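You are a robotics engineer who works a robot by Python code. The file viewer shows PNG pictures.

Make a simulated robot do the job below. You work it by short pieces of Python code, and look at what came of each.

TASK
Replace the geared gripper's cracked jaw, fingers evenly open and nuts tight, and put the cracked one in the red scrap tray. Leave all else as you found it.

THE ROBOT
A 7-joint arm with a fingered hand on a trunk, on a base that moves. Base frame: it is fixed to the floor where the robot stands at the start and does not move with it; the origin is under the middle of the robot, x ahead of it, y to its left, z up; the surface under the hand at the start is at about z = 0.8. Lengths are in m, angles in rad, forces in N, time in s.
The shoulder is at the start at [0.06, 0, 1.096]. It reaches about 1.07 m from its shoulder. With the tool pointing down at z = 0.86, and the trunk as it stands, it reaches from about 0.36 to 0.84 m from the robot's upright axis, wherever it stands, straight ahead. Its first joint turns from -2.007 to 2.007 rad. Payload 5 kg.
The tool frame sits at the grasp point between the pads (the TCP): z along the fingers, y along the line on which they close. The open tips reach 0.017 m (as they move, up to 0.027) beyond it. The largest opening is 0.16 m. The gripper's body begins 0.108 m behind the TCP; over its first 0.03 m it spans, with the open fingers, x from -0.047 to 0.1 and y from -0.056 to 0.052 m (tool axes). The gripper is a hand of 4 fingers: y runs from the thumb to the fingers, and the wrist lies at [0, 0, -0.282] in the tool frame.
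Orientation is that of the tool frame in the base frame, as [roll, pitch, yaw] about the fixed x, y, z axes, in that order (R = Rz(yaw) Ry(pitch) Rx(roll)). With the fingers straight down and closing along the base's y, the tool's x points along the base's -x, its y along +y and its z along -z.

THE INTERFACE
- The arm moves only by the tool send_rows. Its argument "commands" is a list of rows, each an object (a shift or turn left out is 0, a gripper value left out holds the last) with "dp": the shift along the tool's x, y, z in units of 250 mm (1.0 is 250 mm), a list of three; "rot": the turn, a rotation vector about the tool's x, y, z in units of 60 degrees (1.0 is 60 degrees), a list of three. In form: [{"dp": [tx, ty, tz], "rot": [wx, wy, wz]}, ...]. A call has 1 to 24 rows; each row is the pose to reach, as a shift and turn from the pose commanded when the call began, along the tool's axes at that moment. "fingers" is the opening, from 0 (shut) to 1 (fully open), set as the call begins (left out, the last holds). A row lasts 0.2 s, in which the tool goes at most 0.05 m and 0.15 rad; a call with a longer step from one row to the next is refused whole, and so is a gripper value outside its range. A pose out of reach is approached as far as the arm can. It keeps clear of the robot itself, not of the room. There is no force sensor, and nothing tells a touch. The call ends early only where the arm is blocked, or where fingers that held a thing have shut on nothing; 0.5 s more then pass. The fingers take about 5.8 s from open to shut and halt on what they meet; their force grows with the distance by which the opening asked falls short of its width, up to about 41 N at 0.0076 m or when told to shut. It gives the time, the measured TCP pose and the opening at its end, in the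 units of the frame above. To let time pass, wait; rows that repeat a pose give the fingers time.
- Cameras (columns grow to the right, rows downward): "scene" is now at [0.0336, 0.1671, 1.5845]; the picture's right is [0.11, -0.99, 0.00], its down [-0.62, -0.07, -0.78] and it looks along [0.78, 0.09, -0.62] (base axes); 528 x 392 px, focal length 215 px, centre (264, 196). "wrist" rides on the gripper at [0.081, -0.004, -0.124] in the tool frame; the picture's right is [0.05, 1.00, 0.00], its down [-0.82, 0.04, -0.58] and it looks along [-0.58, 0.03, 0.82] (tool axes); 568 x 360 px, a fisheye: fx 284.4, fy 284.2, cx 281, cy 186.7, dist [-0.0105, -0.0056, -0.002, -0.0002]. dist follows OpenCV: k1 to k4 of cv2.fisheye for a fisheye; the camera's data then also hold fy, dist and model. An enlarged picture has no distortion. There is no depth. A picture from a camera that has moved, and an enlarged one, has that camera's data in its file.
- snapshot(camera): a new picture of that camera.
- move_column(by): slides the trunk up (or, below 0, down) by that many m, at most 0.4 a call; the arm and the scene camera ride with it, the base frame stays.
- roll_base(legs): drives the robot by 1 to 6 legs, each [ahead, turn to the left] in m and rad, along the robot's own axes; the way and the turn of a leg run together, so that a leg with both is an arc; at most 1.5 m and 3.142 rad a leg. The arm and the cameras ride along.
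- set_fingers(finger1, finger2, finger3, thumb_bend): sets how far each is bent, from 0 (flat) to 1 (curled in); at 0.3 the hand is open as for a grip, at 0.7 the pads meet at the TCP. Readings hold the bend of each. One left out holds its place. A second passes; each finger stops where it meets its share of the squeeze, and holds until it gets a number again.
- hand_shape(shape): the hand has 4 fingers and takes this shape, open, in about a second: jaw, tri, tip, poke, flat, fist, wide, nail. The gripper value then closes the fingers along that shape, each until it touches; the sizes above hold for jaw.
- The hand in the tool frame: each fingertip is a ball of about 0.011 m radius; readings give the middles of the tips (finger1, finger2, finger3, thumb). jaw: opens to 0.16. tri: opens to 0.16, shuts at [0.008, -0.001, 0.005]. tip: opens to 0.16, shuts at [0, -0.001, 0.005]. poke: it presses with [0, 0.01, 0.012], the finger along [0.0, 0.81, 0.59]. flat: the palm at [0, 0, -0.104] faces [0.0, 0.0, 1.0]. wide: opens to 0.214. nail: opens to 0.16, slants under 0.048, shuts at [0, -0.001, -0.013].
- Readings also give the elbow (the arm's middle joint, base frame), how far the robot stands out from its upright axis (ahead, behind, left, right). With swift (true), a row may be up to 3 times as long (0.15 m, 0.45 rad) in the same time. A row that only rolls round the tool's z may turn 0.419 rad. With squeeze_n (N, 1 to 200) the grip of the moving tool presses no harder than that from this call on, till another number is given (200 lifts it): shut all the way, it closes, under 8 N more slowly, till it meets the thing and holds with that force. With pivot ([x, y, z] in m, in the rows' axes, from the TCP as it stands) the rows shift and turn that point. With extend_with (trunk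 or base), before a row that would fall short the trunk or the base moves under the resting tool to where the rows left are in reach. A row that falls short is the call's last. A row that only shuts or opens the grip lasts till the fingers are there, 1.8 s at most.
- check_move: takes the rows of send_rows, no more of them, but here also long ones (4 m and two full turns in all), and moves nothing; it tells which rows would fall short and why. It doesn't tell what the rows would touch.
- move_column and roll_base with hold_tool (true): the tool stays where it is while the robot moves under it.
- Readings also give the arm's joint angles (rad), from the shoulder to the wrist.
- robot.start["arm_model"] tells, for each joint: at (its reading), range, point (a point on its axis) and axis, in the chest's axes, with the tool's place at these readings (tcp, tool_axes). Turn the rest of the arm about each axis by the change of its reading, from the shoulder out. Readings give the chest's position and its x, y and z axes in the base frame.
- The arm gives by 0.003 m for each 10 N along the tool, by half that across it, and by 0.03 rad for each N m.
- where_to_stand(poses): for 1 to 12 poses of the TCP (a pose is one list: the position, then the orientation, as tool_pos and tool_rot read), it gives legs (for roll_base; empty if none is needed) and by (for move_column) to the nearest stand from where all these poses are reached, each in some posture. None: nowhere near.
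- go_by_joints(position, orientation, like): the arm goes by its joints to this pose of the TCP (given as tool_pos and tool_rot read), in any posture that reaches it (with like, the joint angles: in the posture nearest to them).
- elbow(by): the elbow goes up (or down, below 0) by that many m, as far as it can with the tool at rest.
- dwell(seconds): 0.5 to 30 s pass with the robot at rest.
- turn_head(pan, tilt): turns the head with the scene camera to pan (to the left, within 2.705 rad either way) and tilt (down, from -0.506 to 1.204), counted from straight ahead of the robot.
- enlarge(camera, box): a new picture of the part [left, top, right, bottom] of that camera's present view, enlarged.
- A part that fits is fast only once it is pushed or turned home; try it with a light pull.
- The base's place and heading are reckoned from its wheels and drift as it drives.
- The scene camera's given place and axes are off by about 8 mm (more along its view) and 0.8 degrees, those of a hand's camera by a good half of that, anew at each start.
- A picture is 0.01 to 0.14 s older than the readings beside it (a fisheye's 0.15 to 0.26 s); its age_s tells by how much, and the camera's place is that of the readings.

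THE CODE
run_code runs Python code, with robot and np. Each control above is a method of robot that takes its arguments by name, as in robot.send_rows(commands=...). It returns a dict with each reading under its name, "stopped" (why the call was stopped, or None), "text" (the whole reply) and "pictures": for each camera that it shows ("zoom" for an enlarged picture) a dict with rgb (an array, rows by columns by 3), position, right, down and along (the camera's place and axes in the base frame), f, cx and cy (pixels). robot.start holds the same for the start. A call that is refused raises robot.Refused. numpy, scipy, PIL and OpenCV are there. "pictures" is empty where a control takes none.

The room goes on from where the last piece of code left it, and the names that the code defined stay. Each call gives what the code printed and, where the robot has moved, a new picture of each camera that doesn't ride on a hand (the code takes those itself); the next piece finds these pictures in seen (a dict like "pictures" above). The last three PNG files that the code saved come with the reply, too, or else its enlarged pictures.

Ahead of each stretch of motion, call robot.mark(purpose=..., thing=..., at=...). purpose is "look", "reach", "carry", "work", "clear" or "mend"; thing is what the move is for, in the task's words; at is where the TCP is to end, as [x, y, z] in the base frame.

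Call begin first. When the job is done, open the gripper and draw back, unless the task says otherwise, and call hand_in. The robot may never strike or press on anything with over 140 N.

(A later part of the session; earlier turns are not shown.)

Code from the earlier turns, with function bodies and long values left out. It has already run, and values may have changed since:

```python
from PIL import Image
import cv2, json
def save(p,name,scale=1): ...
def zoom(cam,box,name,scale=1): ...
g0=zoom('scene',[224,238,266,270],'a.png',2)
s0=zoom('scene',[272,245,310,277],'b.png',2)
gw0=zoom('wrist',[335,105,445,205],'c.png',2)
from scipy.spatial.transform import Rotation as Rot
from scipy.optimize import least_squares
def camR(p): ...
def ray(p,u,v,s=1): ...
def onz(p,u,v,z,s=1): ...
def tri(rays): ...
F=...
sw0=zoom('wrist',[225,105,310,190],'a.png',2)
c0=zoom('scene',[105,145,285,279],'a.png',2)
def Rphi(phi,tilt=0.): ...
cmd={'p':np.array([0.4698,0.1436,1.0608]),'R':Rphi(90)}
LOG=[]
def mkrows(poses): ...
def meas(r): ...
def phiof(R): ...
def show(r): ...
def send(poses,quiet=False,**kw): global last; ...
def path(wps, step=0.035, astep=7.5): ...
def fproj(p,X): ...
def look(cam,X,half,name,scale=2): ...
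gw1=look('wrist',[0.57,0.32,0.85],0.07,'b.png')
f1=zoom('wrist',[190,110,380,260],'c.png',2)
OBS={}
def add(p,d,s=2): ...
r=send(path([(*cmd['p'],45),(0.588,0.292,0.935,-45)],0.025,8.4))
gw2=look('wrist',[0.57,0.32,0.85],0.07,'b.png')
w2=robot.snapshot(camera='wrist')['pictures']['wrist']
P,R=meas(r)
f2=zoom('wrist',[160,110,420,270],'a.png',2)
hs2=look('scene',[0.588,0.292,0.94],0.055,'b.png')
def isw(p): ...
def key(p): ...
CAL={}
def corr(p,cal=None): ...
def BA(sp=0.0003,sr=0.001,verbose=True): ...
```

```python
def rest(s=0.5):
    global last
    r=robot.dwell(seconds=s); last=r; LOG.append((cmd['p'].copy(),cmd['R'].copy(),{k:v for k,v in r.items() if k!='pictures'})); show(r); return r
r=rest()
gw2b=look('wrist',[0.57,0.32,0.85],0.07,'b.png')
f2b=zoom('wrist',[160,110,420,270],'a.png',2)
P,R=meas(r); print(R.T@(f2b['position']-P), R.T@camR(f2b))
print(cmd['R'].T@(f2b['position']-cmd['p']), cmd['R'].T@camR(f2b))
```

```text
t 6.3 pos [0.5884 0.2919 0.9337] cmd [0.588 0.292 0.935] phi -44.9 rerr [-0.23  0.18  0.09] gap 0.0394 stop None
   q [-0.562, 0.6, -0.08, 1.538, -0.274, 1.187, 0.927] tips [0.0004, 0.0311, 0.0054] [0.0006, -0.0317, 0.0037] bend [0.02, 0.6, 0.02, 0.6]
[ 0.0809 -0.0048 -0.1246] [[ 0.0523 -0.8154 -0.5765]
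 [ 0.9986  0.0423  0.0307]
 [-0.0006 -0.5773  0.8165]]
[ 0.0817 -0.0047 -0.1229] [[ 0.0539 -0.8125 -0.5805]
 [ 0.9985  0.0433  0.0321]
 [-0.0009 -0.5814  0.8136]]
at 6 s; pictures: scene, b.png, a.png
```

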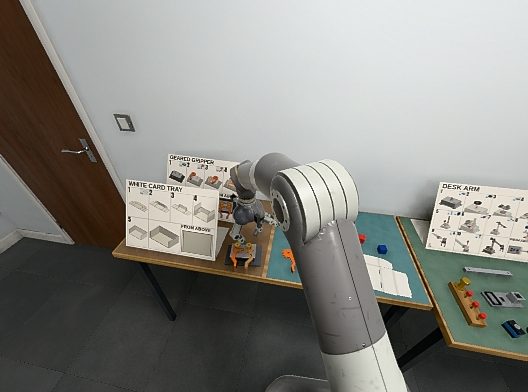

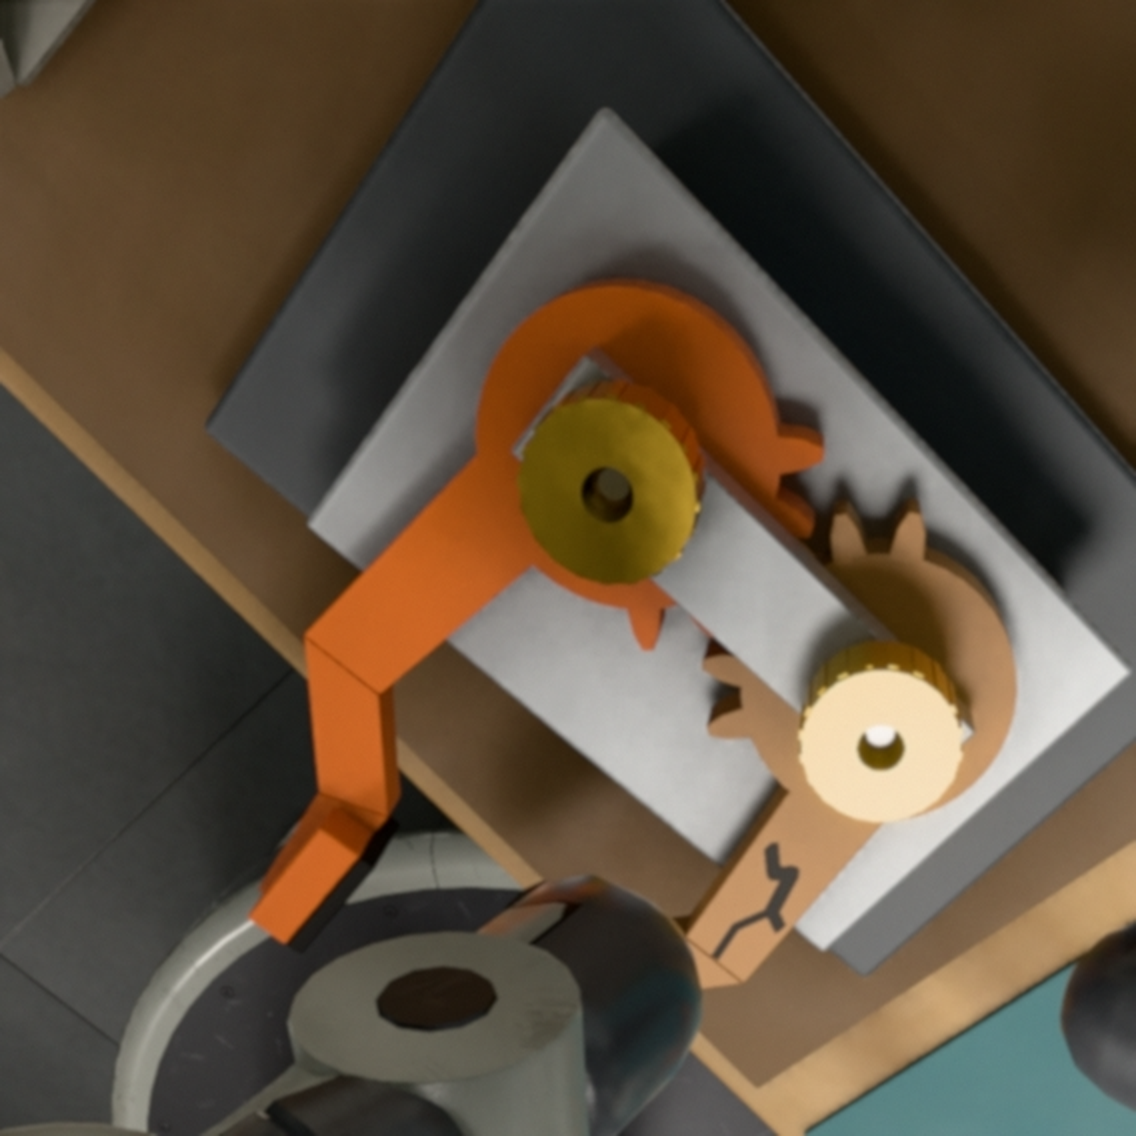

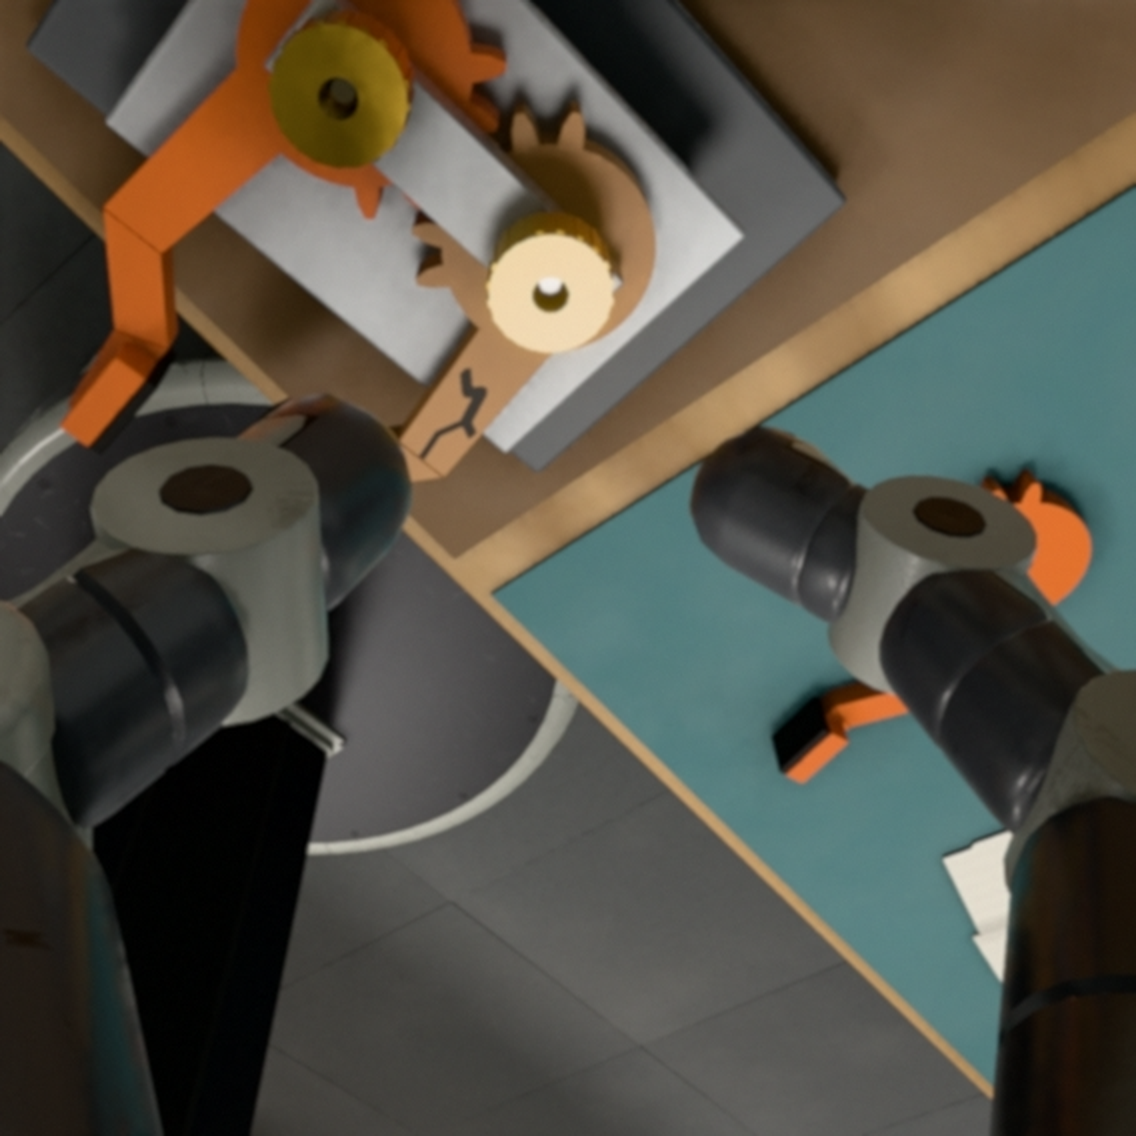

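```python
add(gw2b,{'nutR':(881,747),'nutL':(607,494),'plateFR':(823,952),'plateFL':(307,523),'plateBL':(605,108),'plateBR':(1129,673),'baseFR':(866,975),'baseFL':(205,428),
 'crack':(770,913),'elbowRin':(687,938),'elbowRout':(742,982),'elbowLout':(305,636),'elbowLin':(381,694),'tipLtop':(250,918)})
add(f2b,{'baseBR':(846,202),'matC':(492,594)}); add(f2,{'baseBR':(848,209),'matC':(478,584)})
STALE={key(gw1),key(gw2)}
OBS.pop('sOut');OBS.pop('sIn')
CT=np.array([0.0814,-0.0045,-0.1247])
RT=camR({'right':[0.051,0.9987,-0.0015],'down':[-0.8155,0.041,-0.5772],'along':[-0.5764,0.031,0.8166]})
def toolpose(p):  # tool pose from the camera's given place
    R=camR(p)@RT.T; return p['position']-R@CT,R
SIL=[(f2b,[0,0.0307,0.006],0.011,[(692,500),(697,475),(712,450),(700,535),(720,557)]),
     (f2b,[0,-0.0325,0.004],0.0128,[(411,490),(405,455),(388,425),(403,525)]),
     (gw0,[0.03,0.0905,0.006],0.011,[(921,400),(930,355),(958,305),(1000,265),(922,450)]),
     (gw0,[0.0,0.0905,0.006],0.011,[(752,810),(760,760),(790,712),(850,675),(757,870)]),
     (gw0,[-0.03,0.0905,0.006],0.011,[(618,1110),(630,1070),(665,1035),(720,1013)])]
def silres(ew):
    P=CT+RT@ew[:3]; R=RT@Rot.from_rotvec(ew[3:]).as_matrix(); out=[]
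    for p,c,rad,pts in SIL:
        for u,v in pts:
            d=R@np.array([(u/2-p['cx'])/p['f'],(v/2-p['cy'])/p['f'],1]); d/=np.linalg.norm(d)
            out.append(np.linalg.norm(np.cross(np.array(c)-P,d))-rad)
    return np.array(out)
def BA(sp=0.0005,sr=0.0015,verbose=True,ss=0.001):
    names=[k for k,o in OBS.items() if len({key(a[0]) for a in o})>1]
    keys=sorted({key(a[0]) for k in names for a in OBS[k]})
    X0=np.array([tri([ray(*a) for a in OBS[k]])[0] for k in names])
    ob=[(i,keys.index(key(p)),p,u,v) for i,k in enumerate(names) for p,u,v in OBS[k]]
    pi=np.array([o[0] for o in ob]); vi=np.array([o[1] for o in ob])
    uv=np.array([[(u-p['cx'])/p['f'],(v-p['cy'])/p['f']] for _,_,p,u,v in ob]); fs=np.array([min(o[2]['f'],1700) for o in ob])
    pv={o[1]:o[2] for o in ob}; P0=np.array([pv[i]['position'] for i in range(len(keys))]); R0=np.array([camR(pv[i]) for i in range(len(keys))]); W=np.array([isw(pv[i]) for i in range(len(keys))])
    n=len(keys); wt=np.array([0.05 if k in STALE else 1 for k in keys])[:,None]
    def res(x):
        ew,es=x[:6],x[6:12]; d=x[12:12+6*n].reshape(n,6); X=x[12+6*n:].reshape(-1,3)
        e=np.where(W[:,None],ew,es)
        P=P0+np.einsum('nij,nj->ni',R0,e[:,:3])+d[:,:3]; R=Rot.from_rotvec(d[:,3:]).as_matrix()@R0@Rot.from_rotvec(e[:,3:]).as_matrix()
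        c=np.einsum('nji,nj->ni',R[vi],X[pi]-P[vi]); r=(c[:,:2]/c[:,2:]-uv)*fs[:,None]/0.8
        return np.r_[r.ravel(),ew[:3]/0.004,ew[3:]/0.008,es[:3]/0.008,es[3:]/0.014,(wt*d[:,:3]/sp).ravel(),(wt*d[:,3:]/sr).ravel(),silres(ew)/ss]
    s=least_squares(res,np.r_[np.zeros(12+6*n),X0.ravel()],loss='soft_l1',f_scale=2,x_scale=0.001)
    x=s.x; CAL.update(w=x[:6],s=x[6:12],v=dict(zip(keys,x[12:12+6*n].reshape(n,6))))
    sd=np.sqrt(np.diag(np.linalg.inv(s.jac.T@s.jac)))
    PT=dict(zip(names,x[12+6*n:].reshape(-1,3))); r=s.fun[:2*len(ob)].reshape(-1,2)
    print('wrist',(x[:6]*1000).round(1),'+-',(sd[:6]*1000).round(1),'\nscene',(x[6:12]*1000).round(1),'rms',np.sqrt((r**2).mean()),'\nsil',(silres(x[:6])*1000).round(1))
    for k in keys: print(np.array(k[:3]),(CAL['v'][k]*1000).round(2))
    for i,k in enumerate(names):
        if verbose or k.startswith('nut'): print(k,PT[k],(sd[12+6*n+3*i:][:3]*1000).round(1),np.abs(r[pi==i]).max().round(1))
    return PT
PT=BA(ss=1,verbose=False); PT=BA()
q=corr(hs2); P,R=toolpose(f2b); print(fproj(q,P+R@[0,0.0307,0.006])*2, q['f'])
```

```text
code14:39: RuntimeWarning: invalid value encountered in sqrt
  sd=np.sqrt(np.diag(np.linalg.inv(s.jac.T@s.jac)))
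wrist [-3.4 -1.6  0.   6.7 -4.  -3.6] +- [1.4 2.8 3.1 3.8 4.2 5.5] 
scene [-5.5 -2.6 -2.9 -5.4  1.6 -2.7] rms 0.7779117295566792 
sil [ 0.2  0.9  1.5 -0.8 -2.   0.6  1.3  2.  -0.4  2.   2.4  2.6  2.5  1.6  2.   2.6  2.9  2.4  1.6  2.5  3.1  3.   2.4]
[0.0336 0.1671 1.5845] [-0.    0.02  0.01 -0.04  0.06  0.  ]
[0.3878 0.1396 1.1852] [ 0.   -0.04 -0.12 -0.16  0.18  0.84]
[0.4901 0.3247 1.1035] [-0.06  0.3  -0.93 -3.84  0.95 -4.1 ]
[0.6425 0.3531 1.0579] [ 0.01  0.01  0.11  0.04 -0.04 -0.91]
[0.6433 0.3529 1.0586] [-2.15  2.08  0.68  2.37 11.54 44.18]
nutR [0.5928 0.2962 0.8677] [0.9 1.  4.3] 1.0
nutL [0.5894 0.3442 0.8681] [1.2 1.3 4.3] 1.5
wrist [-3.8  0.8 -3.8  5.9 -2.8 -5. ] +- [0.6 0.8 0.9 3.3 2.9 4. ] 
scene [-5.  -5.  -6.2 -4.2  0.6 -3.9] rms 0.7785739030825105 
sil [-0.4 -0.4 -0.3 -0.4 -0.6 -0.2 -0.2  0.  -0.1 -0.1  0.1  0.2  0.1 -0.   0.1  0.2  0.2 -0.3  0.5  0.3  0.4  0.1 -0.6]
[0.0336 0.1671 1.5845] [-0.01  0.02  0.03 -0.04  0.04  0.02]
[0.3878 0.1396 1.1852] [ 0.03 -0.04 -0.15 -0.22  0.14  0.82]
[0.4901 0.3247 1.1035] [ 0.03  0.48 -0.87 -3.79  1.14 -4.25]
[0.6425 0.3531 1.0579] [-0.01  0.01  0.12  0.06 -0.03 -0.96]
[0.6433 0.3529 1.0586] [-2.18  2.07  0.69  2.41 11.54 44.09]
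nutR [0.5927 0.2963 0.8721] [0.6 0.6 1.1] 1.0
plateFR [0.553  0.2654 0.8436] [0.6 0.6 1.2] 1.2
plateFL [0.5454 0.3691 0.844 ] [0.8 0.9 1.2] 2.3
baseFR [0.5417 0.2416 0.8096] [0.6 0.6 1.4] 3.3
crack [0.555  0.2806 0.8526] [0.6 0.6 1.2] 1.5
elbowRin [0.5411 0.2863 0.8521] [0.6 0.6 1.2] 1.0
elbowLout [0.5355 0.3594 0.8521] [0.8 0.8 1.1] 0.5
elbowLin [0.5367 0.3465 0.8519] [0.7 0.8 1.1] 1.2
tipLtop [0.495  0.3383 0.8598] [0.7 0.8 1.1] 2.1
tipRtop [0.4987 0.2887 0.8599] [0.6 0.7 1.2] 1.8
nutL [0.5892 0.3444 0.8725] [0.8 0.8 1.1] 1.5
plateBL [0.615  0.3742 0.8435] [0.9 0.9 1.3] 1.3
baseBL [0.6291 0.3982 0.8118] [2.  1.3 3.4] 0.1
baseFL [0.531  0.391  0.8117] [0.9 1.  1.4] 1.6
elbowRout [0.542  0.2738 0.8519] [0.6 0.6 1.2] 0.7
plateBR [0.6221 0.2708 0.8435] [0.6 0.7 1.3] 2.1
baseBR [0.6409 0.2491 0.8102] [0.7 0.7 1.5] 1.1
hole [0.6196 0.1292 0.808 ] [1.  0.7 1.8] 0.8
matC [244922.4391 249645.6976 458164.345 ] [1.0390e+14 1.0591e+14 1.9437e+14] 1.4
[735.2756 349.3784] 2992.6
at 6 s; pictures: none, as the robot has not moved
```

```python
OBS.pop('matC')
def cz(p,u,v,z,s=2): return onz(corr(p),u,v,z,s)
def ctri(*a): return tri([ray(corr(p),u,v,2) for p,u,v in a])
print('nut dia',np.linalg.norm(cz(gw2b,799,745,0.872)-cz(gw2b,962,745,0.872)),np.linalg.norm(cz(gw2b,519,490,0.872)-cz(gw2b,696,495,0.872)))
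print('hole dia',np.linalg.norm(cz(gw2b,857,747,0.872)-cz(gw2b,905,747,0.872)))
print('studR',ctri((gw2b,881,734),(gw1,501,937)),'studL',ctri((gw2b,612,484),(gw1,760,710)))
print('bar FL top',ctri((gw2b,513,450),(gw1,783,597),(g0,272,239)))
print('bar FR top',ctri((gw0,392,766),(gw1,406,935),(g0,694,254)))
print('bar FR bot',ctri((gw0,383,742),(g0,692,282)))
print('bar BR top',ctri((gw0,377,845),(gw2b,972,731)))
def topview(p,z,c,half,res=0.0001,ang=0):
    q=corr(p); n=int(2*half/res); i,j=np.mgrid[0:n,0:n]
    a=np.radians(ang); ex=np.array([np.cos(a),np.sin(a),0]); ey=np.array([-np.sin(a),np.cos(a),0])
    X=np.array([c[0],c[1],z])+(half-i[...,None]*res)*ex+(half-j[...,None]*res)*ey
    v=(X-q['position'])@camR(q); u=(q['cx']+q['f']*v[...,0]/v[...,2]-0.5).astype(np.float32); w_=(q['cy']+q['f']*v[...,1]/v[...,2]-0.5).astype(np.float32)
    return cv2.remap(np.asarray(p['rgb']).astype(np.uint8),u,w_,cv2.INTER_CUBIC)
def overlay(p,name,circles=(),pts=(),lines=(),s=2):
    q=corr(p); im=cv2.resize(np.asarray(p['rgb']).astype(np.uint8),None,fx=s,fy=s,interpolation=cv2.INTER_CUBIC)
    for c,rad in circles:
        for t in np.linspace(0,2*np.pi,36,endpoint=False):
            u=fproj(q,np.array(c)+rad*np.array([np.cos(t),np.sin(t),0]))*s; cv2.circle(im,tuple(int(x) for x in u),1,(0,255,255),-1)
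    for X in pts:
        u=fproj(q,X)*s; cv2.drawMarker(im,tuple(int(x) for x in u),(0,255,0),cv2.MARKER_CROSS,12,1)
    for L in lines:
        U=np.array([fproj(q,X)*s for X in L]).astype(np.int32); cv2.polylines(im,[U],False,(0,255,255),1)
    Image.fromarray(im).save(name)
nR=PT['nutR'][:2].copy(); nL=PT['nutL'][:2].copy()
overlay(gw0,'a.png',[((*nR,0.872),0.011),((*nR,0.860),0.011)])
overlay(g0,'b.png',[((*n_,z),0.011) for n_ in (nR,nL) for z in (0.872,0.86)])
# hand features in the tool frame
P,R=toolpose(f2b)
def intool(p,u,v,x=0,s=2):
    P,R=toolpose(p); o,d=ray(corr(p),u,v,s); o=R.T@(o-P); d=R.T@d; return o+d*(x-o[0])/d[0]
for k,(u,v,x) in {'th joint':(205,489,0.013),'th joint L':(92,505,0.013),'th joint R':(319,485,0.013),'th joint top':(205,437,0.013),'th nail tip':(327,394,0),'th nail':(240,437,0),'f joint':(949,517,0.011),'f joint R':(1035,535,0.011),'f top':(765,427,0),'f nail':(805,445,0)}.items(): print(k,intool(f2b,u,v,x))
for k,(u,v,x) in {'th joint':(366,545,-0.013),'th nail tip':(385,665,-0.005),'th nail l':(330,635,0.0),'f joint':(884,254,-0.011),'f nail':(768,433,0),'th j2':(221,455,-0.015)}.items():
    o,d=ray(corr(hs2),u,v,2); o=R.T@(o-P); d=R.T@d; print('scene',k,o+d*(x-o[0])/d[0])
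for k,a in {'card BR':(644,678),'card BL':(125,590),'card foot back':(726,486)}.items(): print(k,cz(c0,*a,0.8))
for z in (1.04,1.05,1.06,1.07): print(z,cz(c0,671,267,z),cz(c0,124,200,z))
```

```text
nut dia 0.022647525903762917 0.022206589725191933
hole dia 0.0066748303555465155
studR (array([0.5927, 0.2963, 0.8677]), [np.float64(0.00010666429401605015), np.float64(0.00010666429401608429)]) studL (array([0.5891, 0.3445, 0.868 ]), [np.float64(0.00023055738861443324), np.float64(0.0002305573886144156)])
bar FL top (array([0.5805, 0.3556, 0.8603]), [np.float64(0.00021177038862938625), np.float64(0.00026945398039919906), np.float64(0.000133538324189643)])
bar FR top (array([0.5856, 0.2839, 0.8599]), [np.float64(0.00023174796107767472), np.float64(0.00015245721786667015), np.float64(0.00030701490154113383)])
bar FR bot (array([0.5845, 0.284 , 0.8539]), [np.float64(6.852837375193059e-05), np.float64(6.852837375195664e-05)])
bar BR top (array([0.6011, 0.2855, 0.8599]), [np.float64(1.4054095290702749e-05), np.float64(1.4054095290662964e-05)])
th joint [ 0.013  -0.0419 -0.0185]
th joint L [ 0.013  -0.0534 -0.0229]
th joint R [ 0.013  -0.029  -0.0164]
th joint top [ 0.013  -0.0447 -0.0064]
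th nail tip [ 0.     -0.0358  0.0321]
th nail [ 0.     -0.0464  0.0169]
f joint [ 0.011   0.0476 -0.0138]
f joint R [ 0.011   0.0571 -0.017 ]
f top [0.     0.0342 0.0281]
f nail [0.     0.0396 0.0228]
scene th joint [-0.013  -0.0412 -0.0165]
scene th nail tip [-0.005  -0.0354  0.0213]
scene th nail l [ 0.     -0.0409  0.0153]
scene f joint [-0.011   0.0498 -0.0107]
scene f nail [0.     0.0361 0.0282]
scene th j2 [-0.015  -0.0627 -0.0524]
card BR [0.5482 0.4392 0.8   ]
card BL [0.5791 0.8627 0.8   ]
card foot back [0.74  0.425 0.8  ]
1.04 [0.7293 0.4388 1.04  ] [0.7628 0.8813 1.04  ]
1.05 [0.7166 0.4339 1.05  ] [0.7496 0.8684 1.05  ]
1.06 [0.704  0.4291 1.06  ] [0.7363 0.8556 1.06  ]
1.07 [0.6913 0.4243 1.07  ] [0.7231 0.8427 1.07  ]
at 6 s; pictures: a.png, b.png
```

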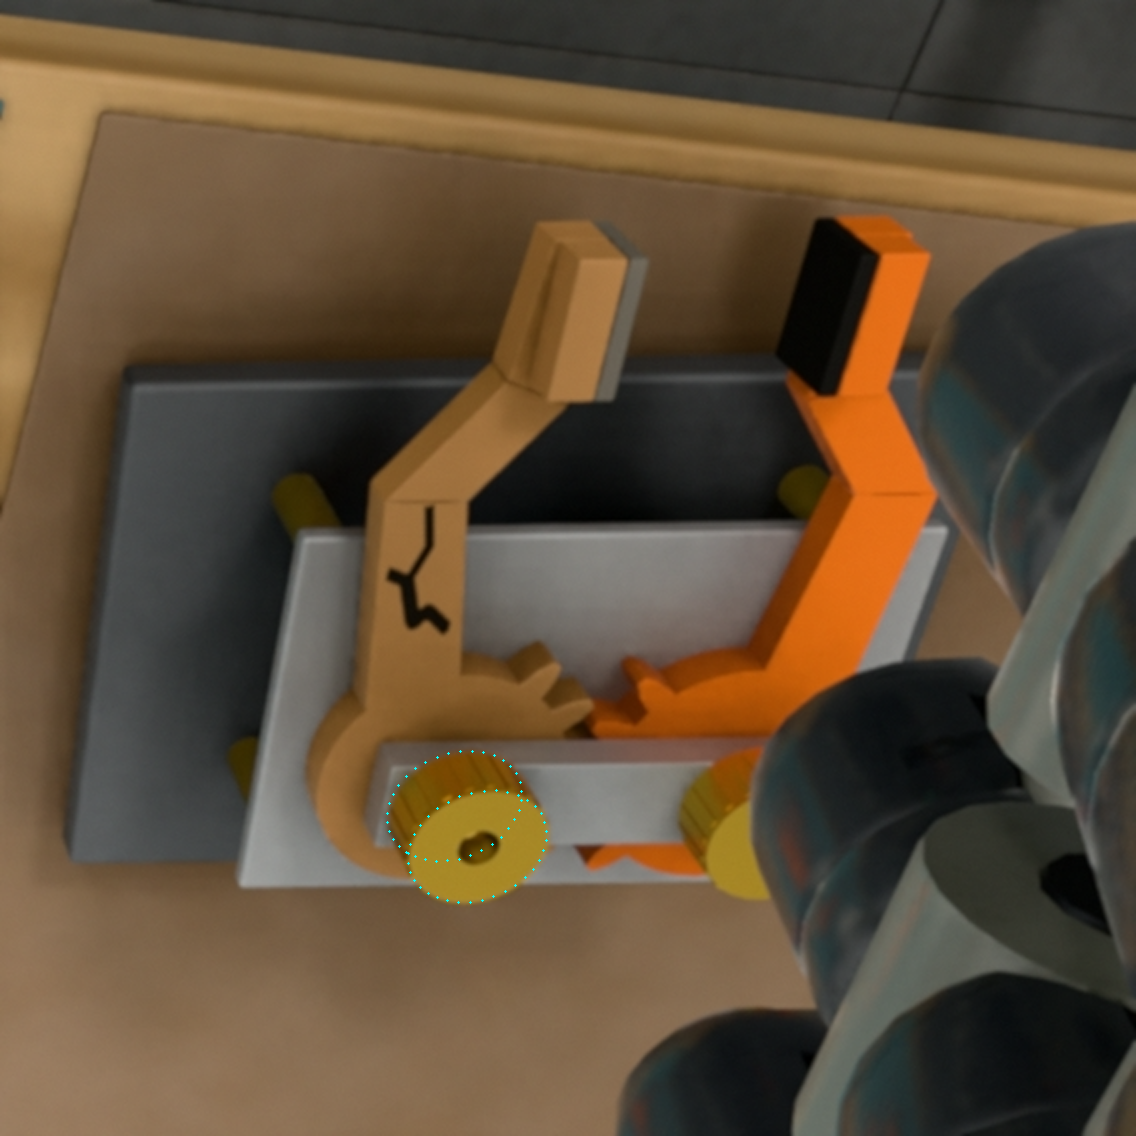

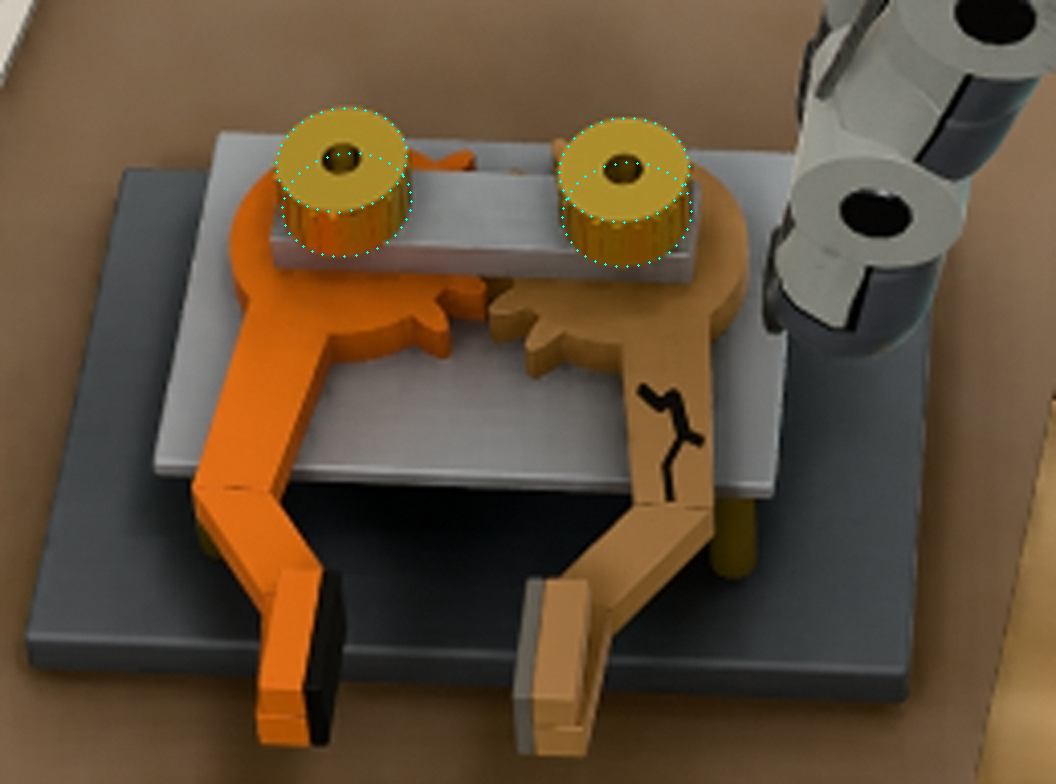

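```python
off=np.array([-0.0004,0.0002,0.0013])
robot.mark(purpose='reach',thing='right nut',at=[*nR,0.875])
T=np.array([*nR,0.875])+off
r=send(path([(*cmd['p'],-45),(T[0],T[1],0.90,-41),(*T,-40)],0.013),fingers=0.2)
rest()
a3=look('wrist',[*nR,0.868],0.04,'a.png'); overlay(a3,'a.png',[((*nR,0.872),0.011),((*nL,0.872),0.011)])
b3=look('scene',[*nR,0.87],0.045,'b.png')
P,R=toolpose(a3); print(P,R.T@(np.array([*nR,0.872])-P))
```

```text
t 7.7 pos [0.5932 0.2969 0.8766] cmd [0.5923 0.2965 0.8763] phi -40.2 rerr [-0.11  0.05 -0.21] gap 0.0315 stop None
   q [-0.546, 0.689, -0.056, 1.546, -0.241, 1.063, 0.892] tips [0.0004, 0.0267, 0.0061] [0.0001, -0.0294, 0.0044] bend [0.02, 0.62, 0.02, 0.62]
t 8.2 pos [0.5931 0.2968 0.8767] cmd [0.5923 0.2965 0.8763] phi -40.2 rerr [-0.02 -0.03 -0.21] gap 0.0315 stop None
   q [-0.546, 0.688, -0.056, 1.548, -0.241, 1.061, 0.892] tips [0.0004, 0.0267, 0.0061] [0.0001, -0.0294, 0.0044] bend [0.02, 0.62, 0.02, 0.62]
[0.593  0.2962 0.8767] [-0.0001 -0.0004  0.0047]
at 8 s; pictures: scene, a.png, b.png
```

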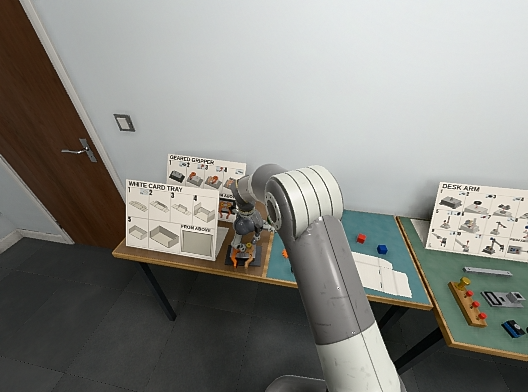

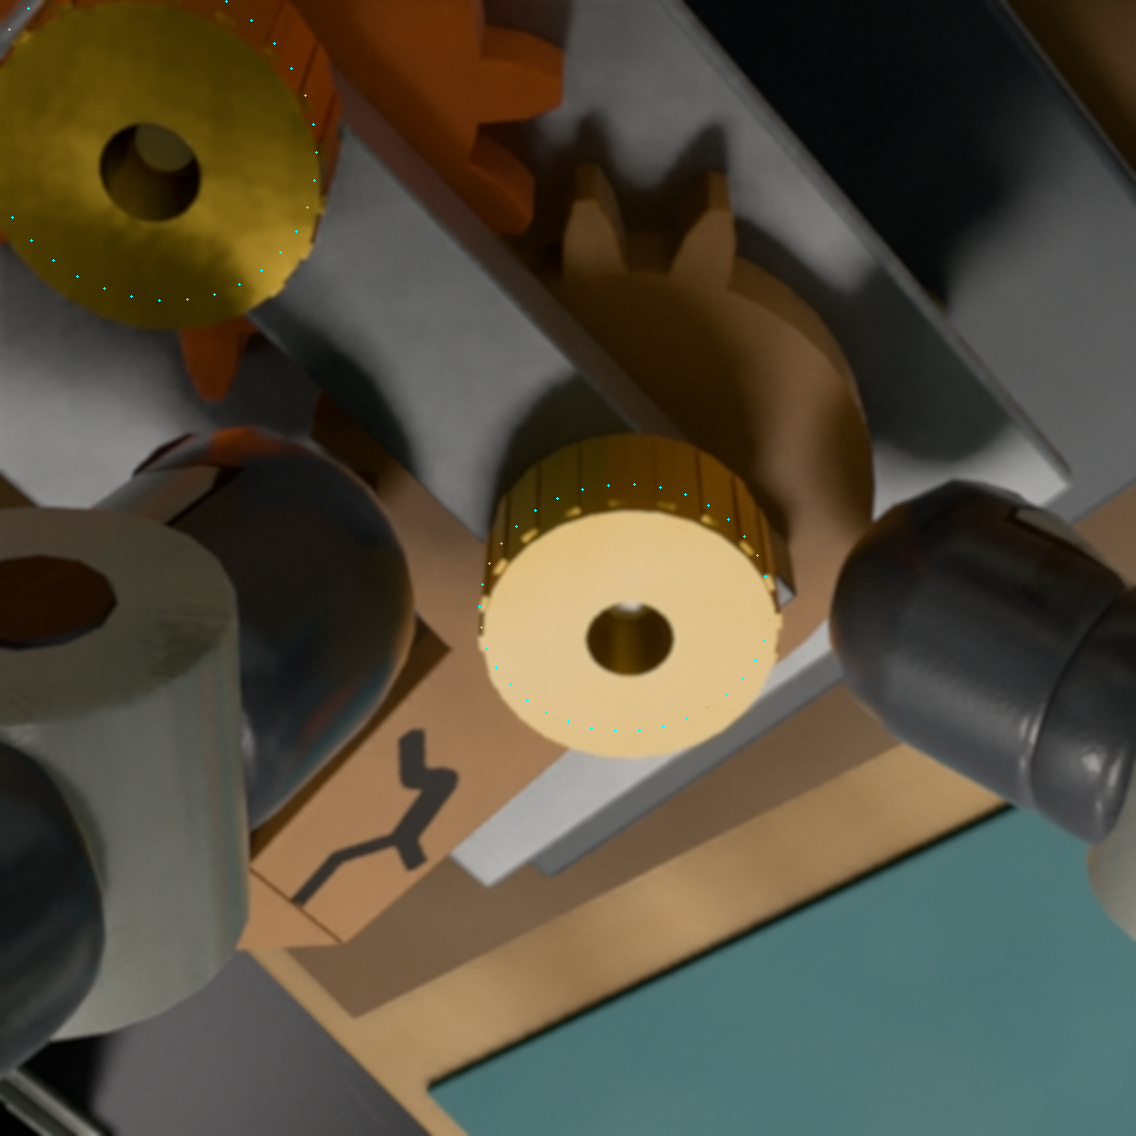

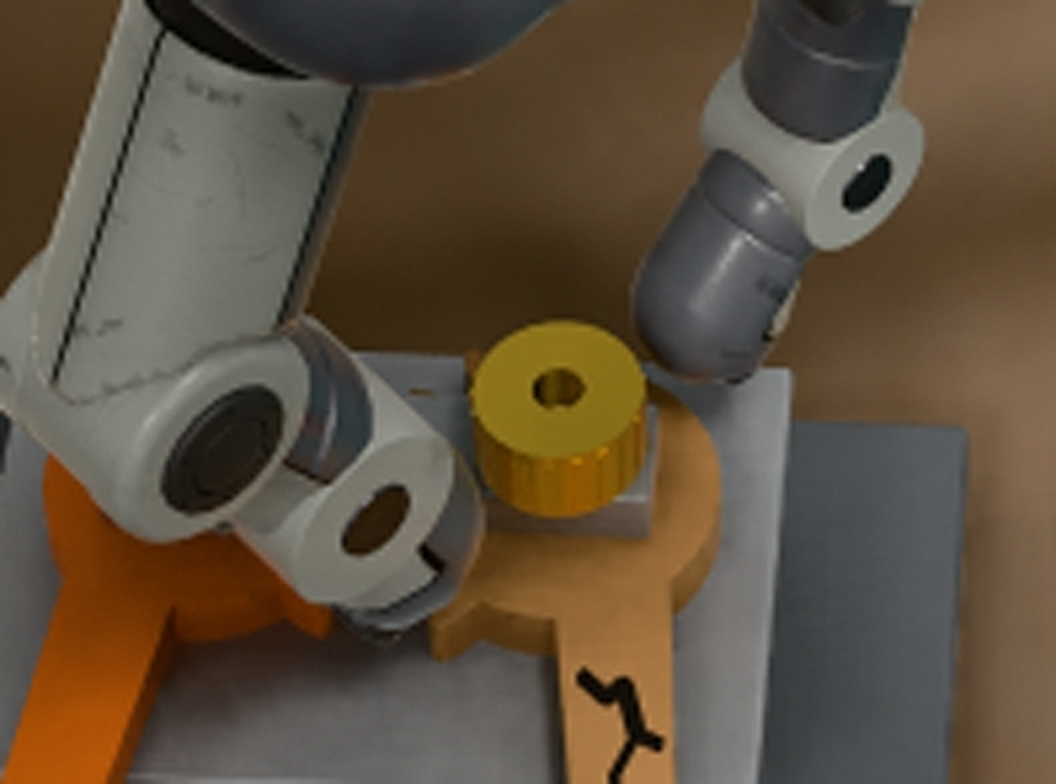

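```python
add(a3,{'nutR':(630,639),'nutL':(150,172),'plateFR':(489,888),'plateBR':(1072,486),'baseFR':(552,876),'crack':(402,838),'elbowRout':(345,942)})
add(b3,{'nutR':(559,387),'plateBR':(791,369),'baseBR':(968,428),'crack':(638,738)})
PT=BA(sp=0.0007,sr=0.002)
print(toolpose(f2b)[0],toolpose(a3)[0],toolpose(gw0)[0],toolpose(gw2)[0])
for p in (g0,hs2,b3): print(p['position'],p['along'],p['right'])
for l in LOG: print(l[2]['chest position'],l[2]['chest axes'],l[2]['robot x, y, heading'],l[2]['trunk travel left (down, up)'])
```

```text
wrist [-3.5  0.4 -3.7  2.3 -4.  -6.3] +- [0.7 0.8 0.9 3.4 3.2 4. ] 
scene [-5.3 -3.3 -3.8 -1.8  0.3 -6.8] rms 0.6866193420582078 
sil [-0.5 -0.5 -0.5 -0.4 -0.6 -0.  -0.1  0.   0.   0.   0.2  0.2  0.2  0.1  0.1  0.2  0.2 -0.3  0.5  0.2  0.4 -0.  -0.6]
[0.0336 0.1671 1.5845] [-0.05  0.04  0.07 -0.17  0.07 -0.11]
[0.0337 0.1672 1.5844] [ 0.04 -0.   -0.03  0.06 -0.04  0.19]
[0.3878 0.1396 1.1852] [ 0.07  0.04 -0.17 -0.19 -0.07  1.82]
[0.4901 0.3247 1.1035] [-0.29 -0.05 -0.29 -2.97  0.11 -3.3 ]
[0.6423 0.3612 1.0014] [-0.01  0.34 -0.44  0.89  0.24 -0.42]
[0.6425 0.3531 1.0579] [-0.03 -0.43  0.6  -0.75 -0.05 -1.33]
[0.6433 0.3529 1.0586] [-5.19  2.2   2.26 -0.08 -1.8  46.31]
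nutR [0.5925 0.2958 0.8739] [0.6 0.7 1. ] 0.9
plateFR [0.5531 0.265  0.8452] [0.6 0.7 1.1] 1.5
plateFL [0.5454 0.3681 0.8454] [0.8 0.9 1.1] 2.4
baseFR [0.542  0.2411 0.8118] [0.6 0.7 1.3] 2.9
crack [0.555  0.28   0.8539] [0.6 0.7 1.1] 1.7
elbowRin [0.5412 0.2857 0.8536] [0.6 0.7 1.1] 1.0
elbowLout [0.5356 0.3584 0.8534] [0.8 0.8 1.1] 0.5
elbowLin [0.5367 0.3456 0.8533] [0.7 0.8 1.1] 1.2
tipLtop [0.4953 0.3374 0.861 ] [0.7 0.9 1.1] 1.9
tipRtop [0.499  0.288  0.8612] [0.6 0.8 1.1] 1.8
nutL [0.5889 0.3437 0.8741] [0.7 0.8 1. ] 0.8
plateBL [0.6146 0.3733 0.8451] [0.9 0.9 1.2] 0.6
baseBL [0.6288 0.3971 0.8134] [1.9 1.3 3.2] 0.2
baseFL [0.5311 0.3898 0.8131] [0.9 1.  1.3] 1.0
elbowRout [0.5421 0.2732 0.8534] [0.6 0.7 1.1] 0.7
plateBR [0.6219 0.2703 0.8453] [0.6 0.7 1.1] 2.0
baseBR [0.6407 0.2487 0.8124] [0.7 0.7 1.4] 1.1
hole [0.6197 0.1294 0.8105] [1.  0.8 1.7] 0.8
[0.5878 0.2918 0.9336] [0.593  0.2962 0.8767] [0.4693 0.1437 1.0605] [0.5884 0.2918 0.9343]
[0.0336 0.1671 1.5845] [ 0.7777  0.0868 -0.6226] [ 0.1109 -0.9938  0.0001]
[0.0339 0.1672 1.5844] [ 0.7776  0.0867 -0.6228] [ 0.1109 -0.9938  0.0001]
[0.0337 0.1672 1.5844] [ 0.7777  0.0867 -0.6227] [ 0.1109 -0.9938  0.0002]
[0.0006, -0.0, 1.0955] [[1.0, 0.0, 0.0002], [0.0, 1.0, 0.0002], [-0.0002, -0.0002, 1.0]] [-0.001, 0.0, 0.002] [-0.705, 0.285]
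[0.001, 0.0003, 1.0955] [[1.0, 0.0, -0.0002], [0.0, 1.0, -0.0002], [0.0002, 0.0002, 1.0]] [-0.001, 0.0, 0.002] [-0.705, 0.285]
[0.0009, 0.0003, 1.0955] [[1.0, 0.0, 0.0], [0.0, 1.0, -0.0002], [0.0, 0.0002, 1.0]] [-0.001, 0.0, 0.002] [-0.705, 0.285]
[0.0009, 0.0003, 1.0955] [[1.0, 0.0, 0.0], [0.0, 1.0, -0.0002], [0.0, 0.0002, 1.0]] [-0.001, 0.0, 0.002] [-0.705, 0.285]
[0.0009, 0.0003, 1.0955] [[1.0, 0.0, -0.0001], [0.0, 1.0, -0.0002], [0.0001, 0.0002, 1.0]] [-0.001, 0.0, 0.002] [-0.705, 0.285]
at 8 s; pictures: none, as the robot has not moved
```

```python
from scipy.ndimage import map_coordinates, gaussian_filter
nR=PT['nutR'][:2].copy(); nL=PT['nutL'][:2].copy(); ZN=0.874
def projN(q,X):
    v=(X-q['position'])@camR(q); return np.stack([q['cx']+q['f']*v[...,0]/v[...,2],q['cy']+q['f']*v[...,1]/v[...,2]],-1)
def samp(im,U): return np.stack([map_coordinates(im[...,c],[U[...,1]-0.5,U[...,0]-0.5],order=1,mode='nearest') for c in range(3)],-1)
def circscore(im,q,c,radii,e=0.0004):
    t=np.linspace(0,2*np.pi,60,endpoint=False); D=np.stack([np.cos(t),np.sin(t),0*t],-1); s=0
    for rad in radii:
        s+=np.sqrt(np.linalg.norm(samp(im,projN(q,c+D*(rad+e)))-samp(im,projN(q,c+D*(rad-e))),axis=-1)).mean()
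    return s
def corr0(p): return corr(p,dict(CAL,v={}))
def nutz(p,xy,zr=(0.868,0.892)):
    # height of a nut's top on the post at xy, from the scene camera
    q=corr0(p); im=np.asarray(p['rgb']).astype(float); best=max((circscore(im,q,np.array([xy[0],xy[1]+dy,z]),(0.0033,0.011)),z,dy) for z in np.arange(*zr,0.0001) for dy in np.arange(-0.001,0.0011,0.00025))
    return np.round(best,4)
print(nutz(b3,nR),nutz(g0,nR),nutz(g0,nL))
robot.mark(purpose='work',thing='right nut',at=[*nR,0.876])
T=np.array([0.5920,0.2959,0.8760])
r=send([(T,Rphi(-40))],fingers=0,squeeze_n=20)
rest()
a4=look('wrist',[*nR,0.870],0.04,'a.png')
r=send(path([(*T,-40),(*(T+[0,0,0.0004]),48)],astep=15))
rest()
a5=look('wrist',[*nR,0.870],0.04,'b.png')
b5=look('scene',[*nR,0.87],0.06,'c.png'); print(nutz(b5,nR),nutz(b5,nL))
```

```text
[16.9406  0.8738  0.    ] [19.7401  0.8737  0.0002] [18.6326  0.8737  0.0002]
t 9.7 pos [0.5913 0.2951 0.8758] cmd [0.592  0.2959 0.876 ] phi -40.2 rerr [-0.18 -0.04 -0.21] gap 0.0189 stop None
   q [-0.546, 0.686, -0.056, 1.553, -0.241, 1.058, 0.894] tips [0.0007, 0.0198, 0.0063] [0.001, -0.0211, 0.0046] bend [0.13, 0.66, 0.13, 0.65]
t 10.2 pos [0.5913 0.2952 0.8759] cmd [0.592  0.2959 0.876 ] phi -40.2 rerr [-0.18 -0.04 -0.21] gap 0.0184 stop None
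   q [-0.546, 0.686, -0.056, 1.553, -0.241, 1.058, 0.894] tips [0.0007, 0.0198, 0.0063] [0.001, -0.0211, 0.0046] bend [0.22, 0.66, 0.22, 0.65]
t 11.8 pos [0.5942 0.2954 0.8746] cmd [0.592  0.2959 0.8764] phi 48.2 rerr [-0.03 -0.51  0.2 ] gap 0.0182 stop None
   q [-0.311, 0.702, 0.278, 1.557, -0.517, 1.063, -0.457] tips [-0.0002, 0.0176, 0.0056] [-0.0004, -0.0197, 0.0028] bend [0.27, 0.66, 0.27, 0.65]
t 12.3 pos [0.5942 0.2954 0.8746] cmd [0.592  0.2959 0.8764] phi 48.1 rerr [ 0.09 -0.38  0.08] gap 0.0182 stop None
   q [-0.311, 0.702, 0.278, 1.557, -0.515, 1.065, -0.457] tips [-0.0002, 0.0176, 0.0056] [-0.0004, -0.0197, 0.0028] bend [0.27, 0.66, 0.27, 0.65]
[14.1373  0.874   0.    ] [15.4799  0.8738  0.    ]
at 12 s; pictures: scene, a.png, b.png, c.png
```

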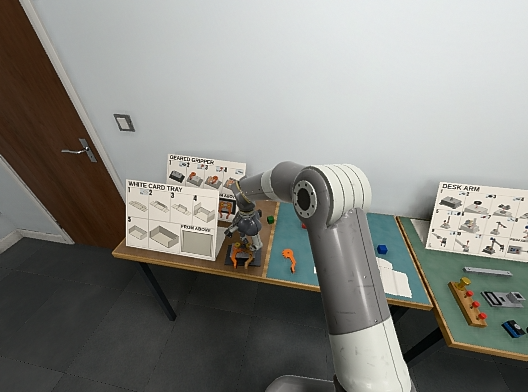

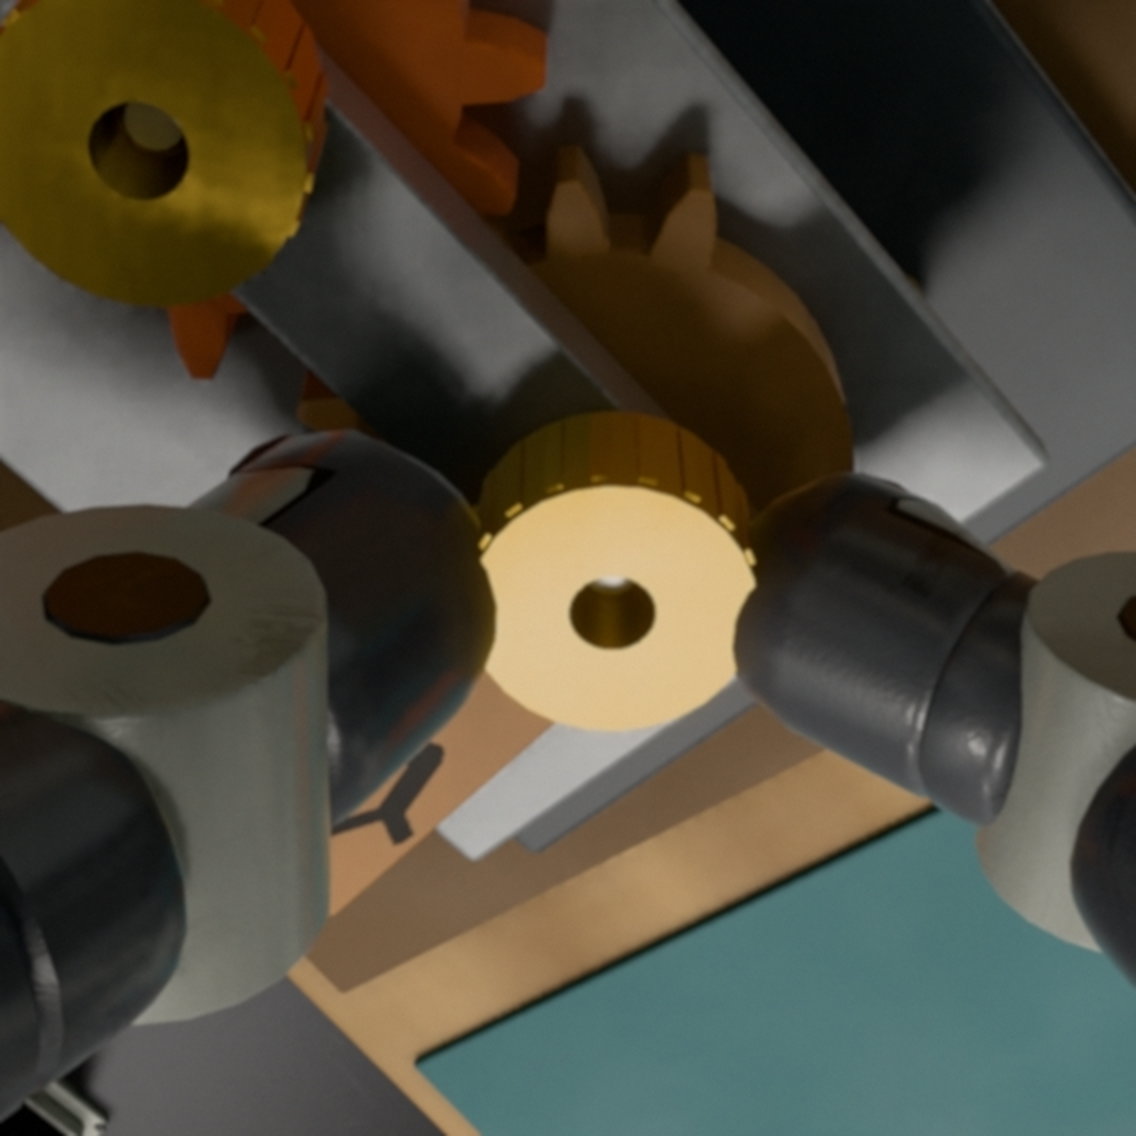

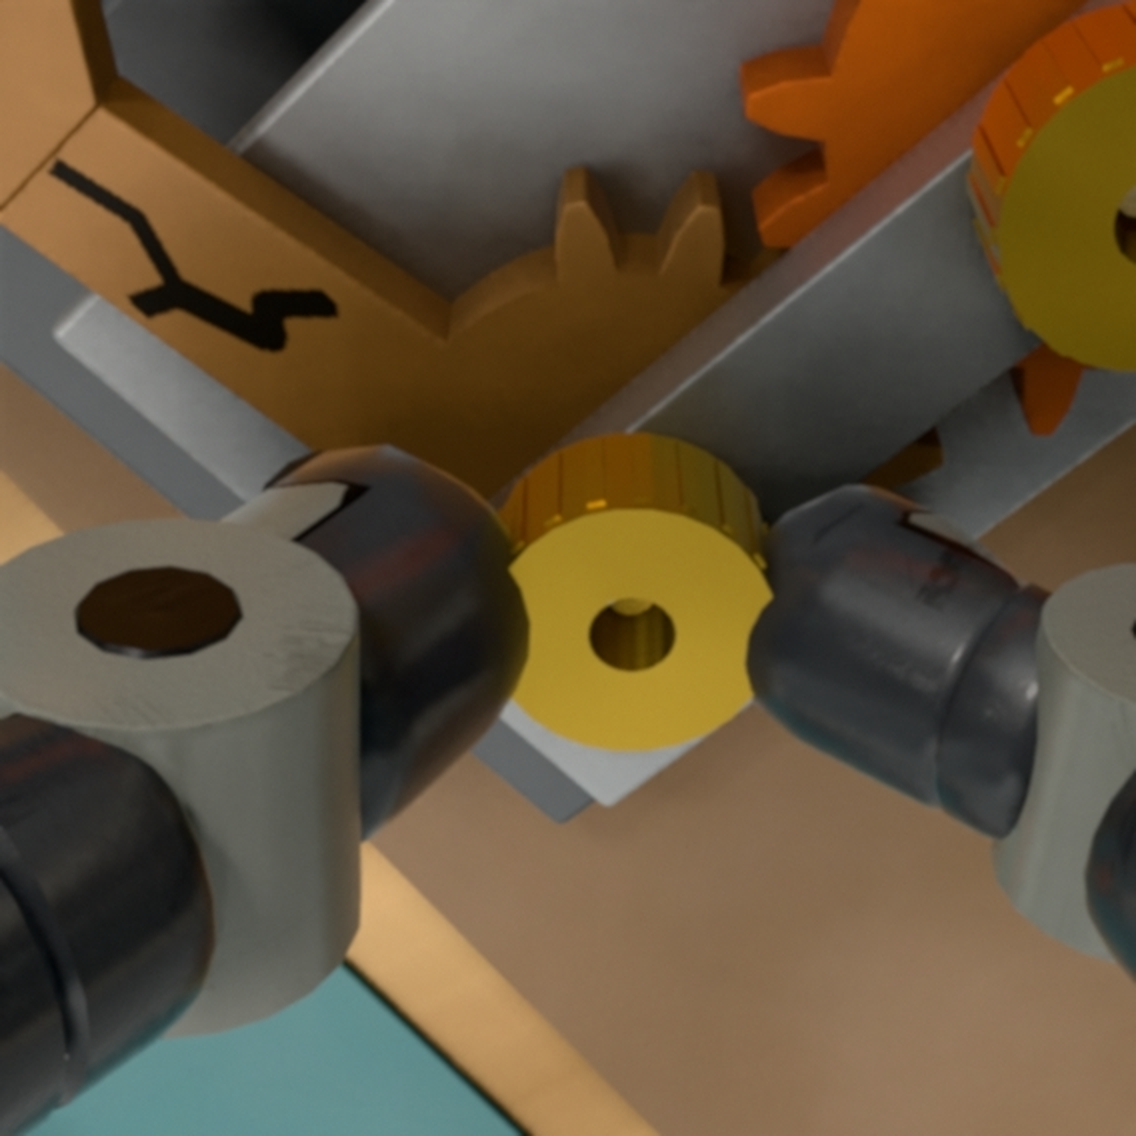

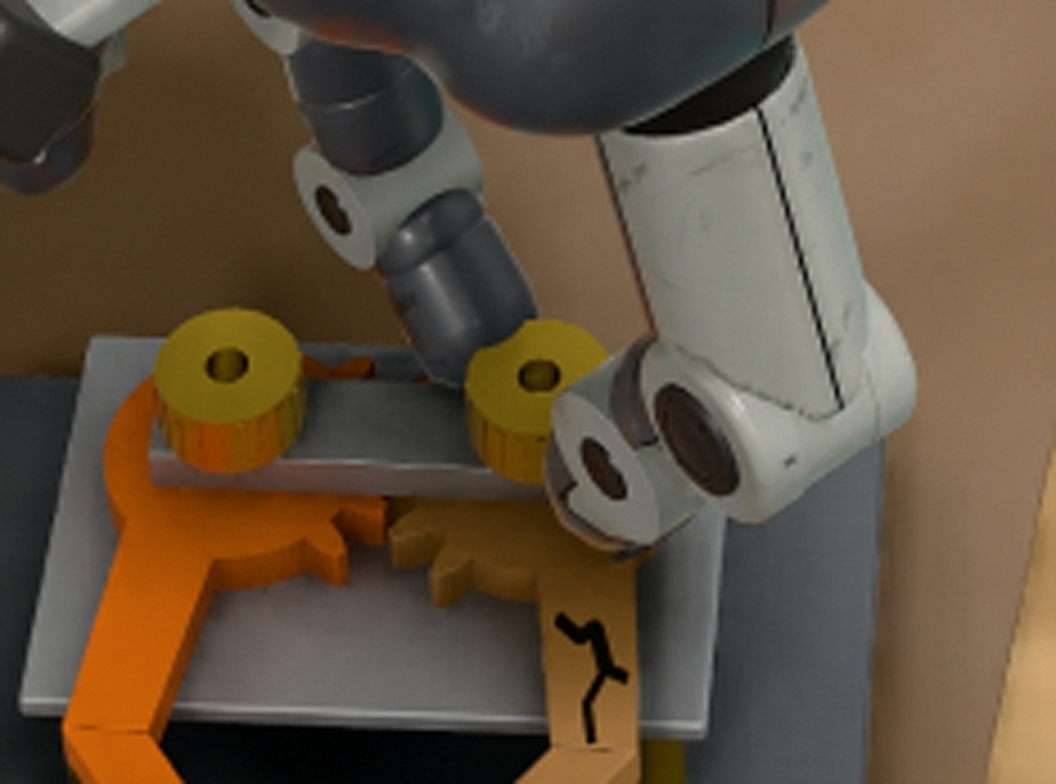

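```python
def roll(T,a,b,dz=0,astep=22.5,**kw):
    return send(path([(*T,a),(*(T+[0,0,dz]),b)],astep=astep),**kw)
def grip(n=20,quiet=True): return send([(cmd['p'],cmd['R'])],fingers=0,squeeze_n=n,quiet=quiet)
def opn(g,quiet=True): return send([(cmd['p'],cmd['R'])],fingers=g/0.16,quiet=quiet)
T=np.array([0.5920,0.2959,0.8764])
for i in range(2):
    opn(0.030,False)
    roll(T,48,-42)
    grip(15,False)
    roll(T,-42,50,0.0003,astep=18.5)
    T=T+[0,0,0.0003]
    b=look('scene',[*nR,0.87],0.06,'c.png'); print('nut',nutz(b,nR),nutz(b,nL))
    if i==0: continue
rest()
a6=look('wrist',[*nR,0.870],0.04,'b.png')
```

```text
t 13.6 pos [0.5908 0.2958 0.8766] cmd [0.592  0.2959 0.8764] phi 47.9 rerr [ 0.06  0.02 -0.15] gap 0.0314 stop None
   q [-0.312, 0.702, 0.278, 1.557, -0.515, 1.068, -0.456] tips [0.0004, 0.0259, 0.0058] [-0.0009, -0.026, 0.0037] bend [0.2, 0.63, 0.2, 0.63]
t 14.9 pos [0.5905 0.2967 0.8766] cmd [0.592  0.2959 0.8764] phi -42.3 rerr [ 0.1   0.19 -0.33] gap 0.0305 stop None
   q [-0.559, 0.688, -0.073, 1.55, -0.223, 1.063, 0.916] tips [0.0005, 0.0247, 0.0057] [-0.0001, -0.028, 0.0041] bend [0.06, 0.63, 0.06, 0.63]
t 16.4 pos [0.5918 0.2962 0.8755] cmd [0.592  0.2959 0.8764] phi -41.9 rerr [-0.06  0.1   0.13] gap 0.0191 stop None
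   q [-0.559, 0.688, -0.072, 1.55, -0.227, 1.063, 0.911] tips [0.0, 0.019, 0.0049] [0.0, -0.0184, 0.0023] bend [0.12, 0.66, 0.12, 0.66]
t 17.9 pos [0.5928 0.2952 0.8763] cmd [0.592  0.2959 0.8767] phi 50.1 rerr [ 0.04 -0.18  0.09] gap 0.0178 stop None
   q [-0.311, 0.702, 0.278, 1.555, -0.515, 1.07, -0.499] tips [0.0009, 0.0192, 0.0064] [0.0004, -0.0184, 0.0041] bend [0.27, 0.66, 0.27, 0.66]
nut [14.1304  0.8741  0.    ] [15.939   0.8737  0.    ]
t 19.4 pos [0.5917 0.2965 0.8763] cmd [0.592  0.2959 0.8767] phi 49.9 rerr [ 0.05  0.11 -0.14] gap 0.0304 stop None
   q [-0.312, 0.703, 0.278, 1.55, -0.513, 1.077, -0.499] tips [-0.0004, 0.0245, 0.0063] [-0.0003, -0.0266, 0.0042] bend [0.02, 0.63, 0.02, 0.62]
Traceback (most recent call last):
  File "code19", line 8, in <module>
    roll(T,48,-42)
    ~~~~^^^^^^^^^^
  File "code19", line 2, in roll
    return send(path([(*T,a),(*(T+[0,0,dz]),b)],astep=astep),**kw)
  File "code7", line 19, in send
    r=robot.send_rows(commands=mkrows(ch),**kw); last=r
Refused: row 1 steps farther than a row can; nothing moved
at 19 s; pictures: scene, c.png
```

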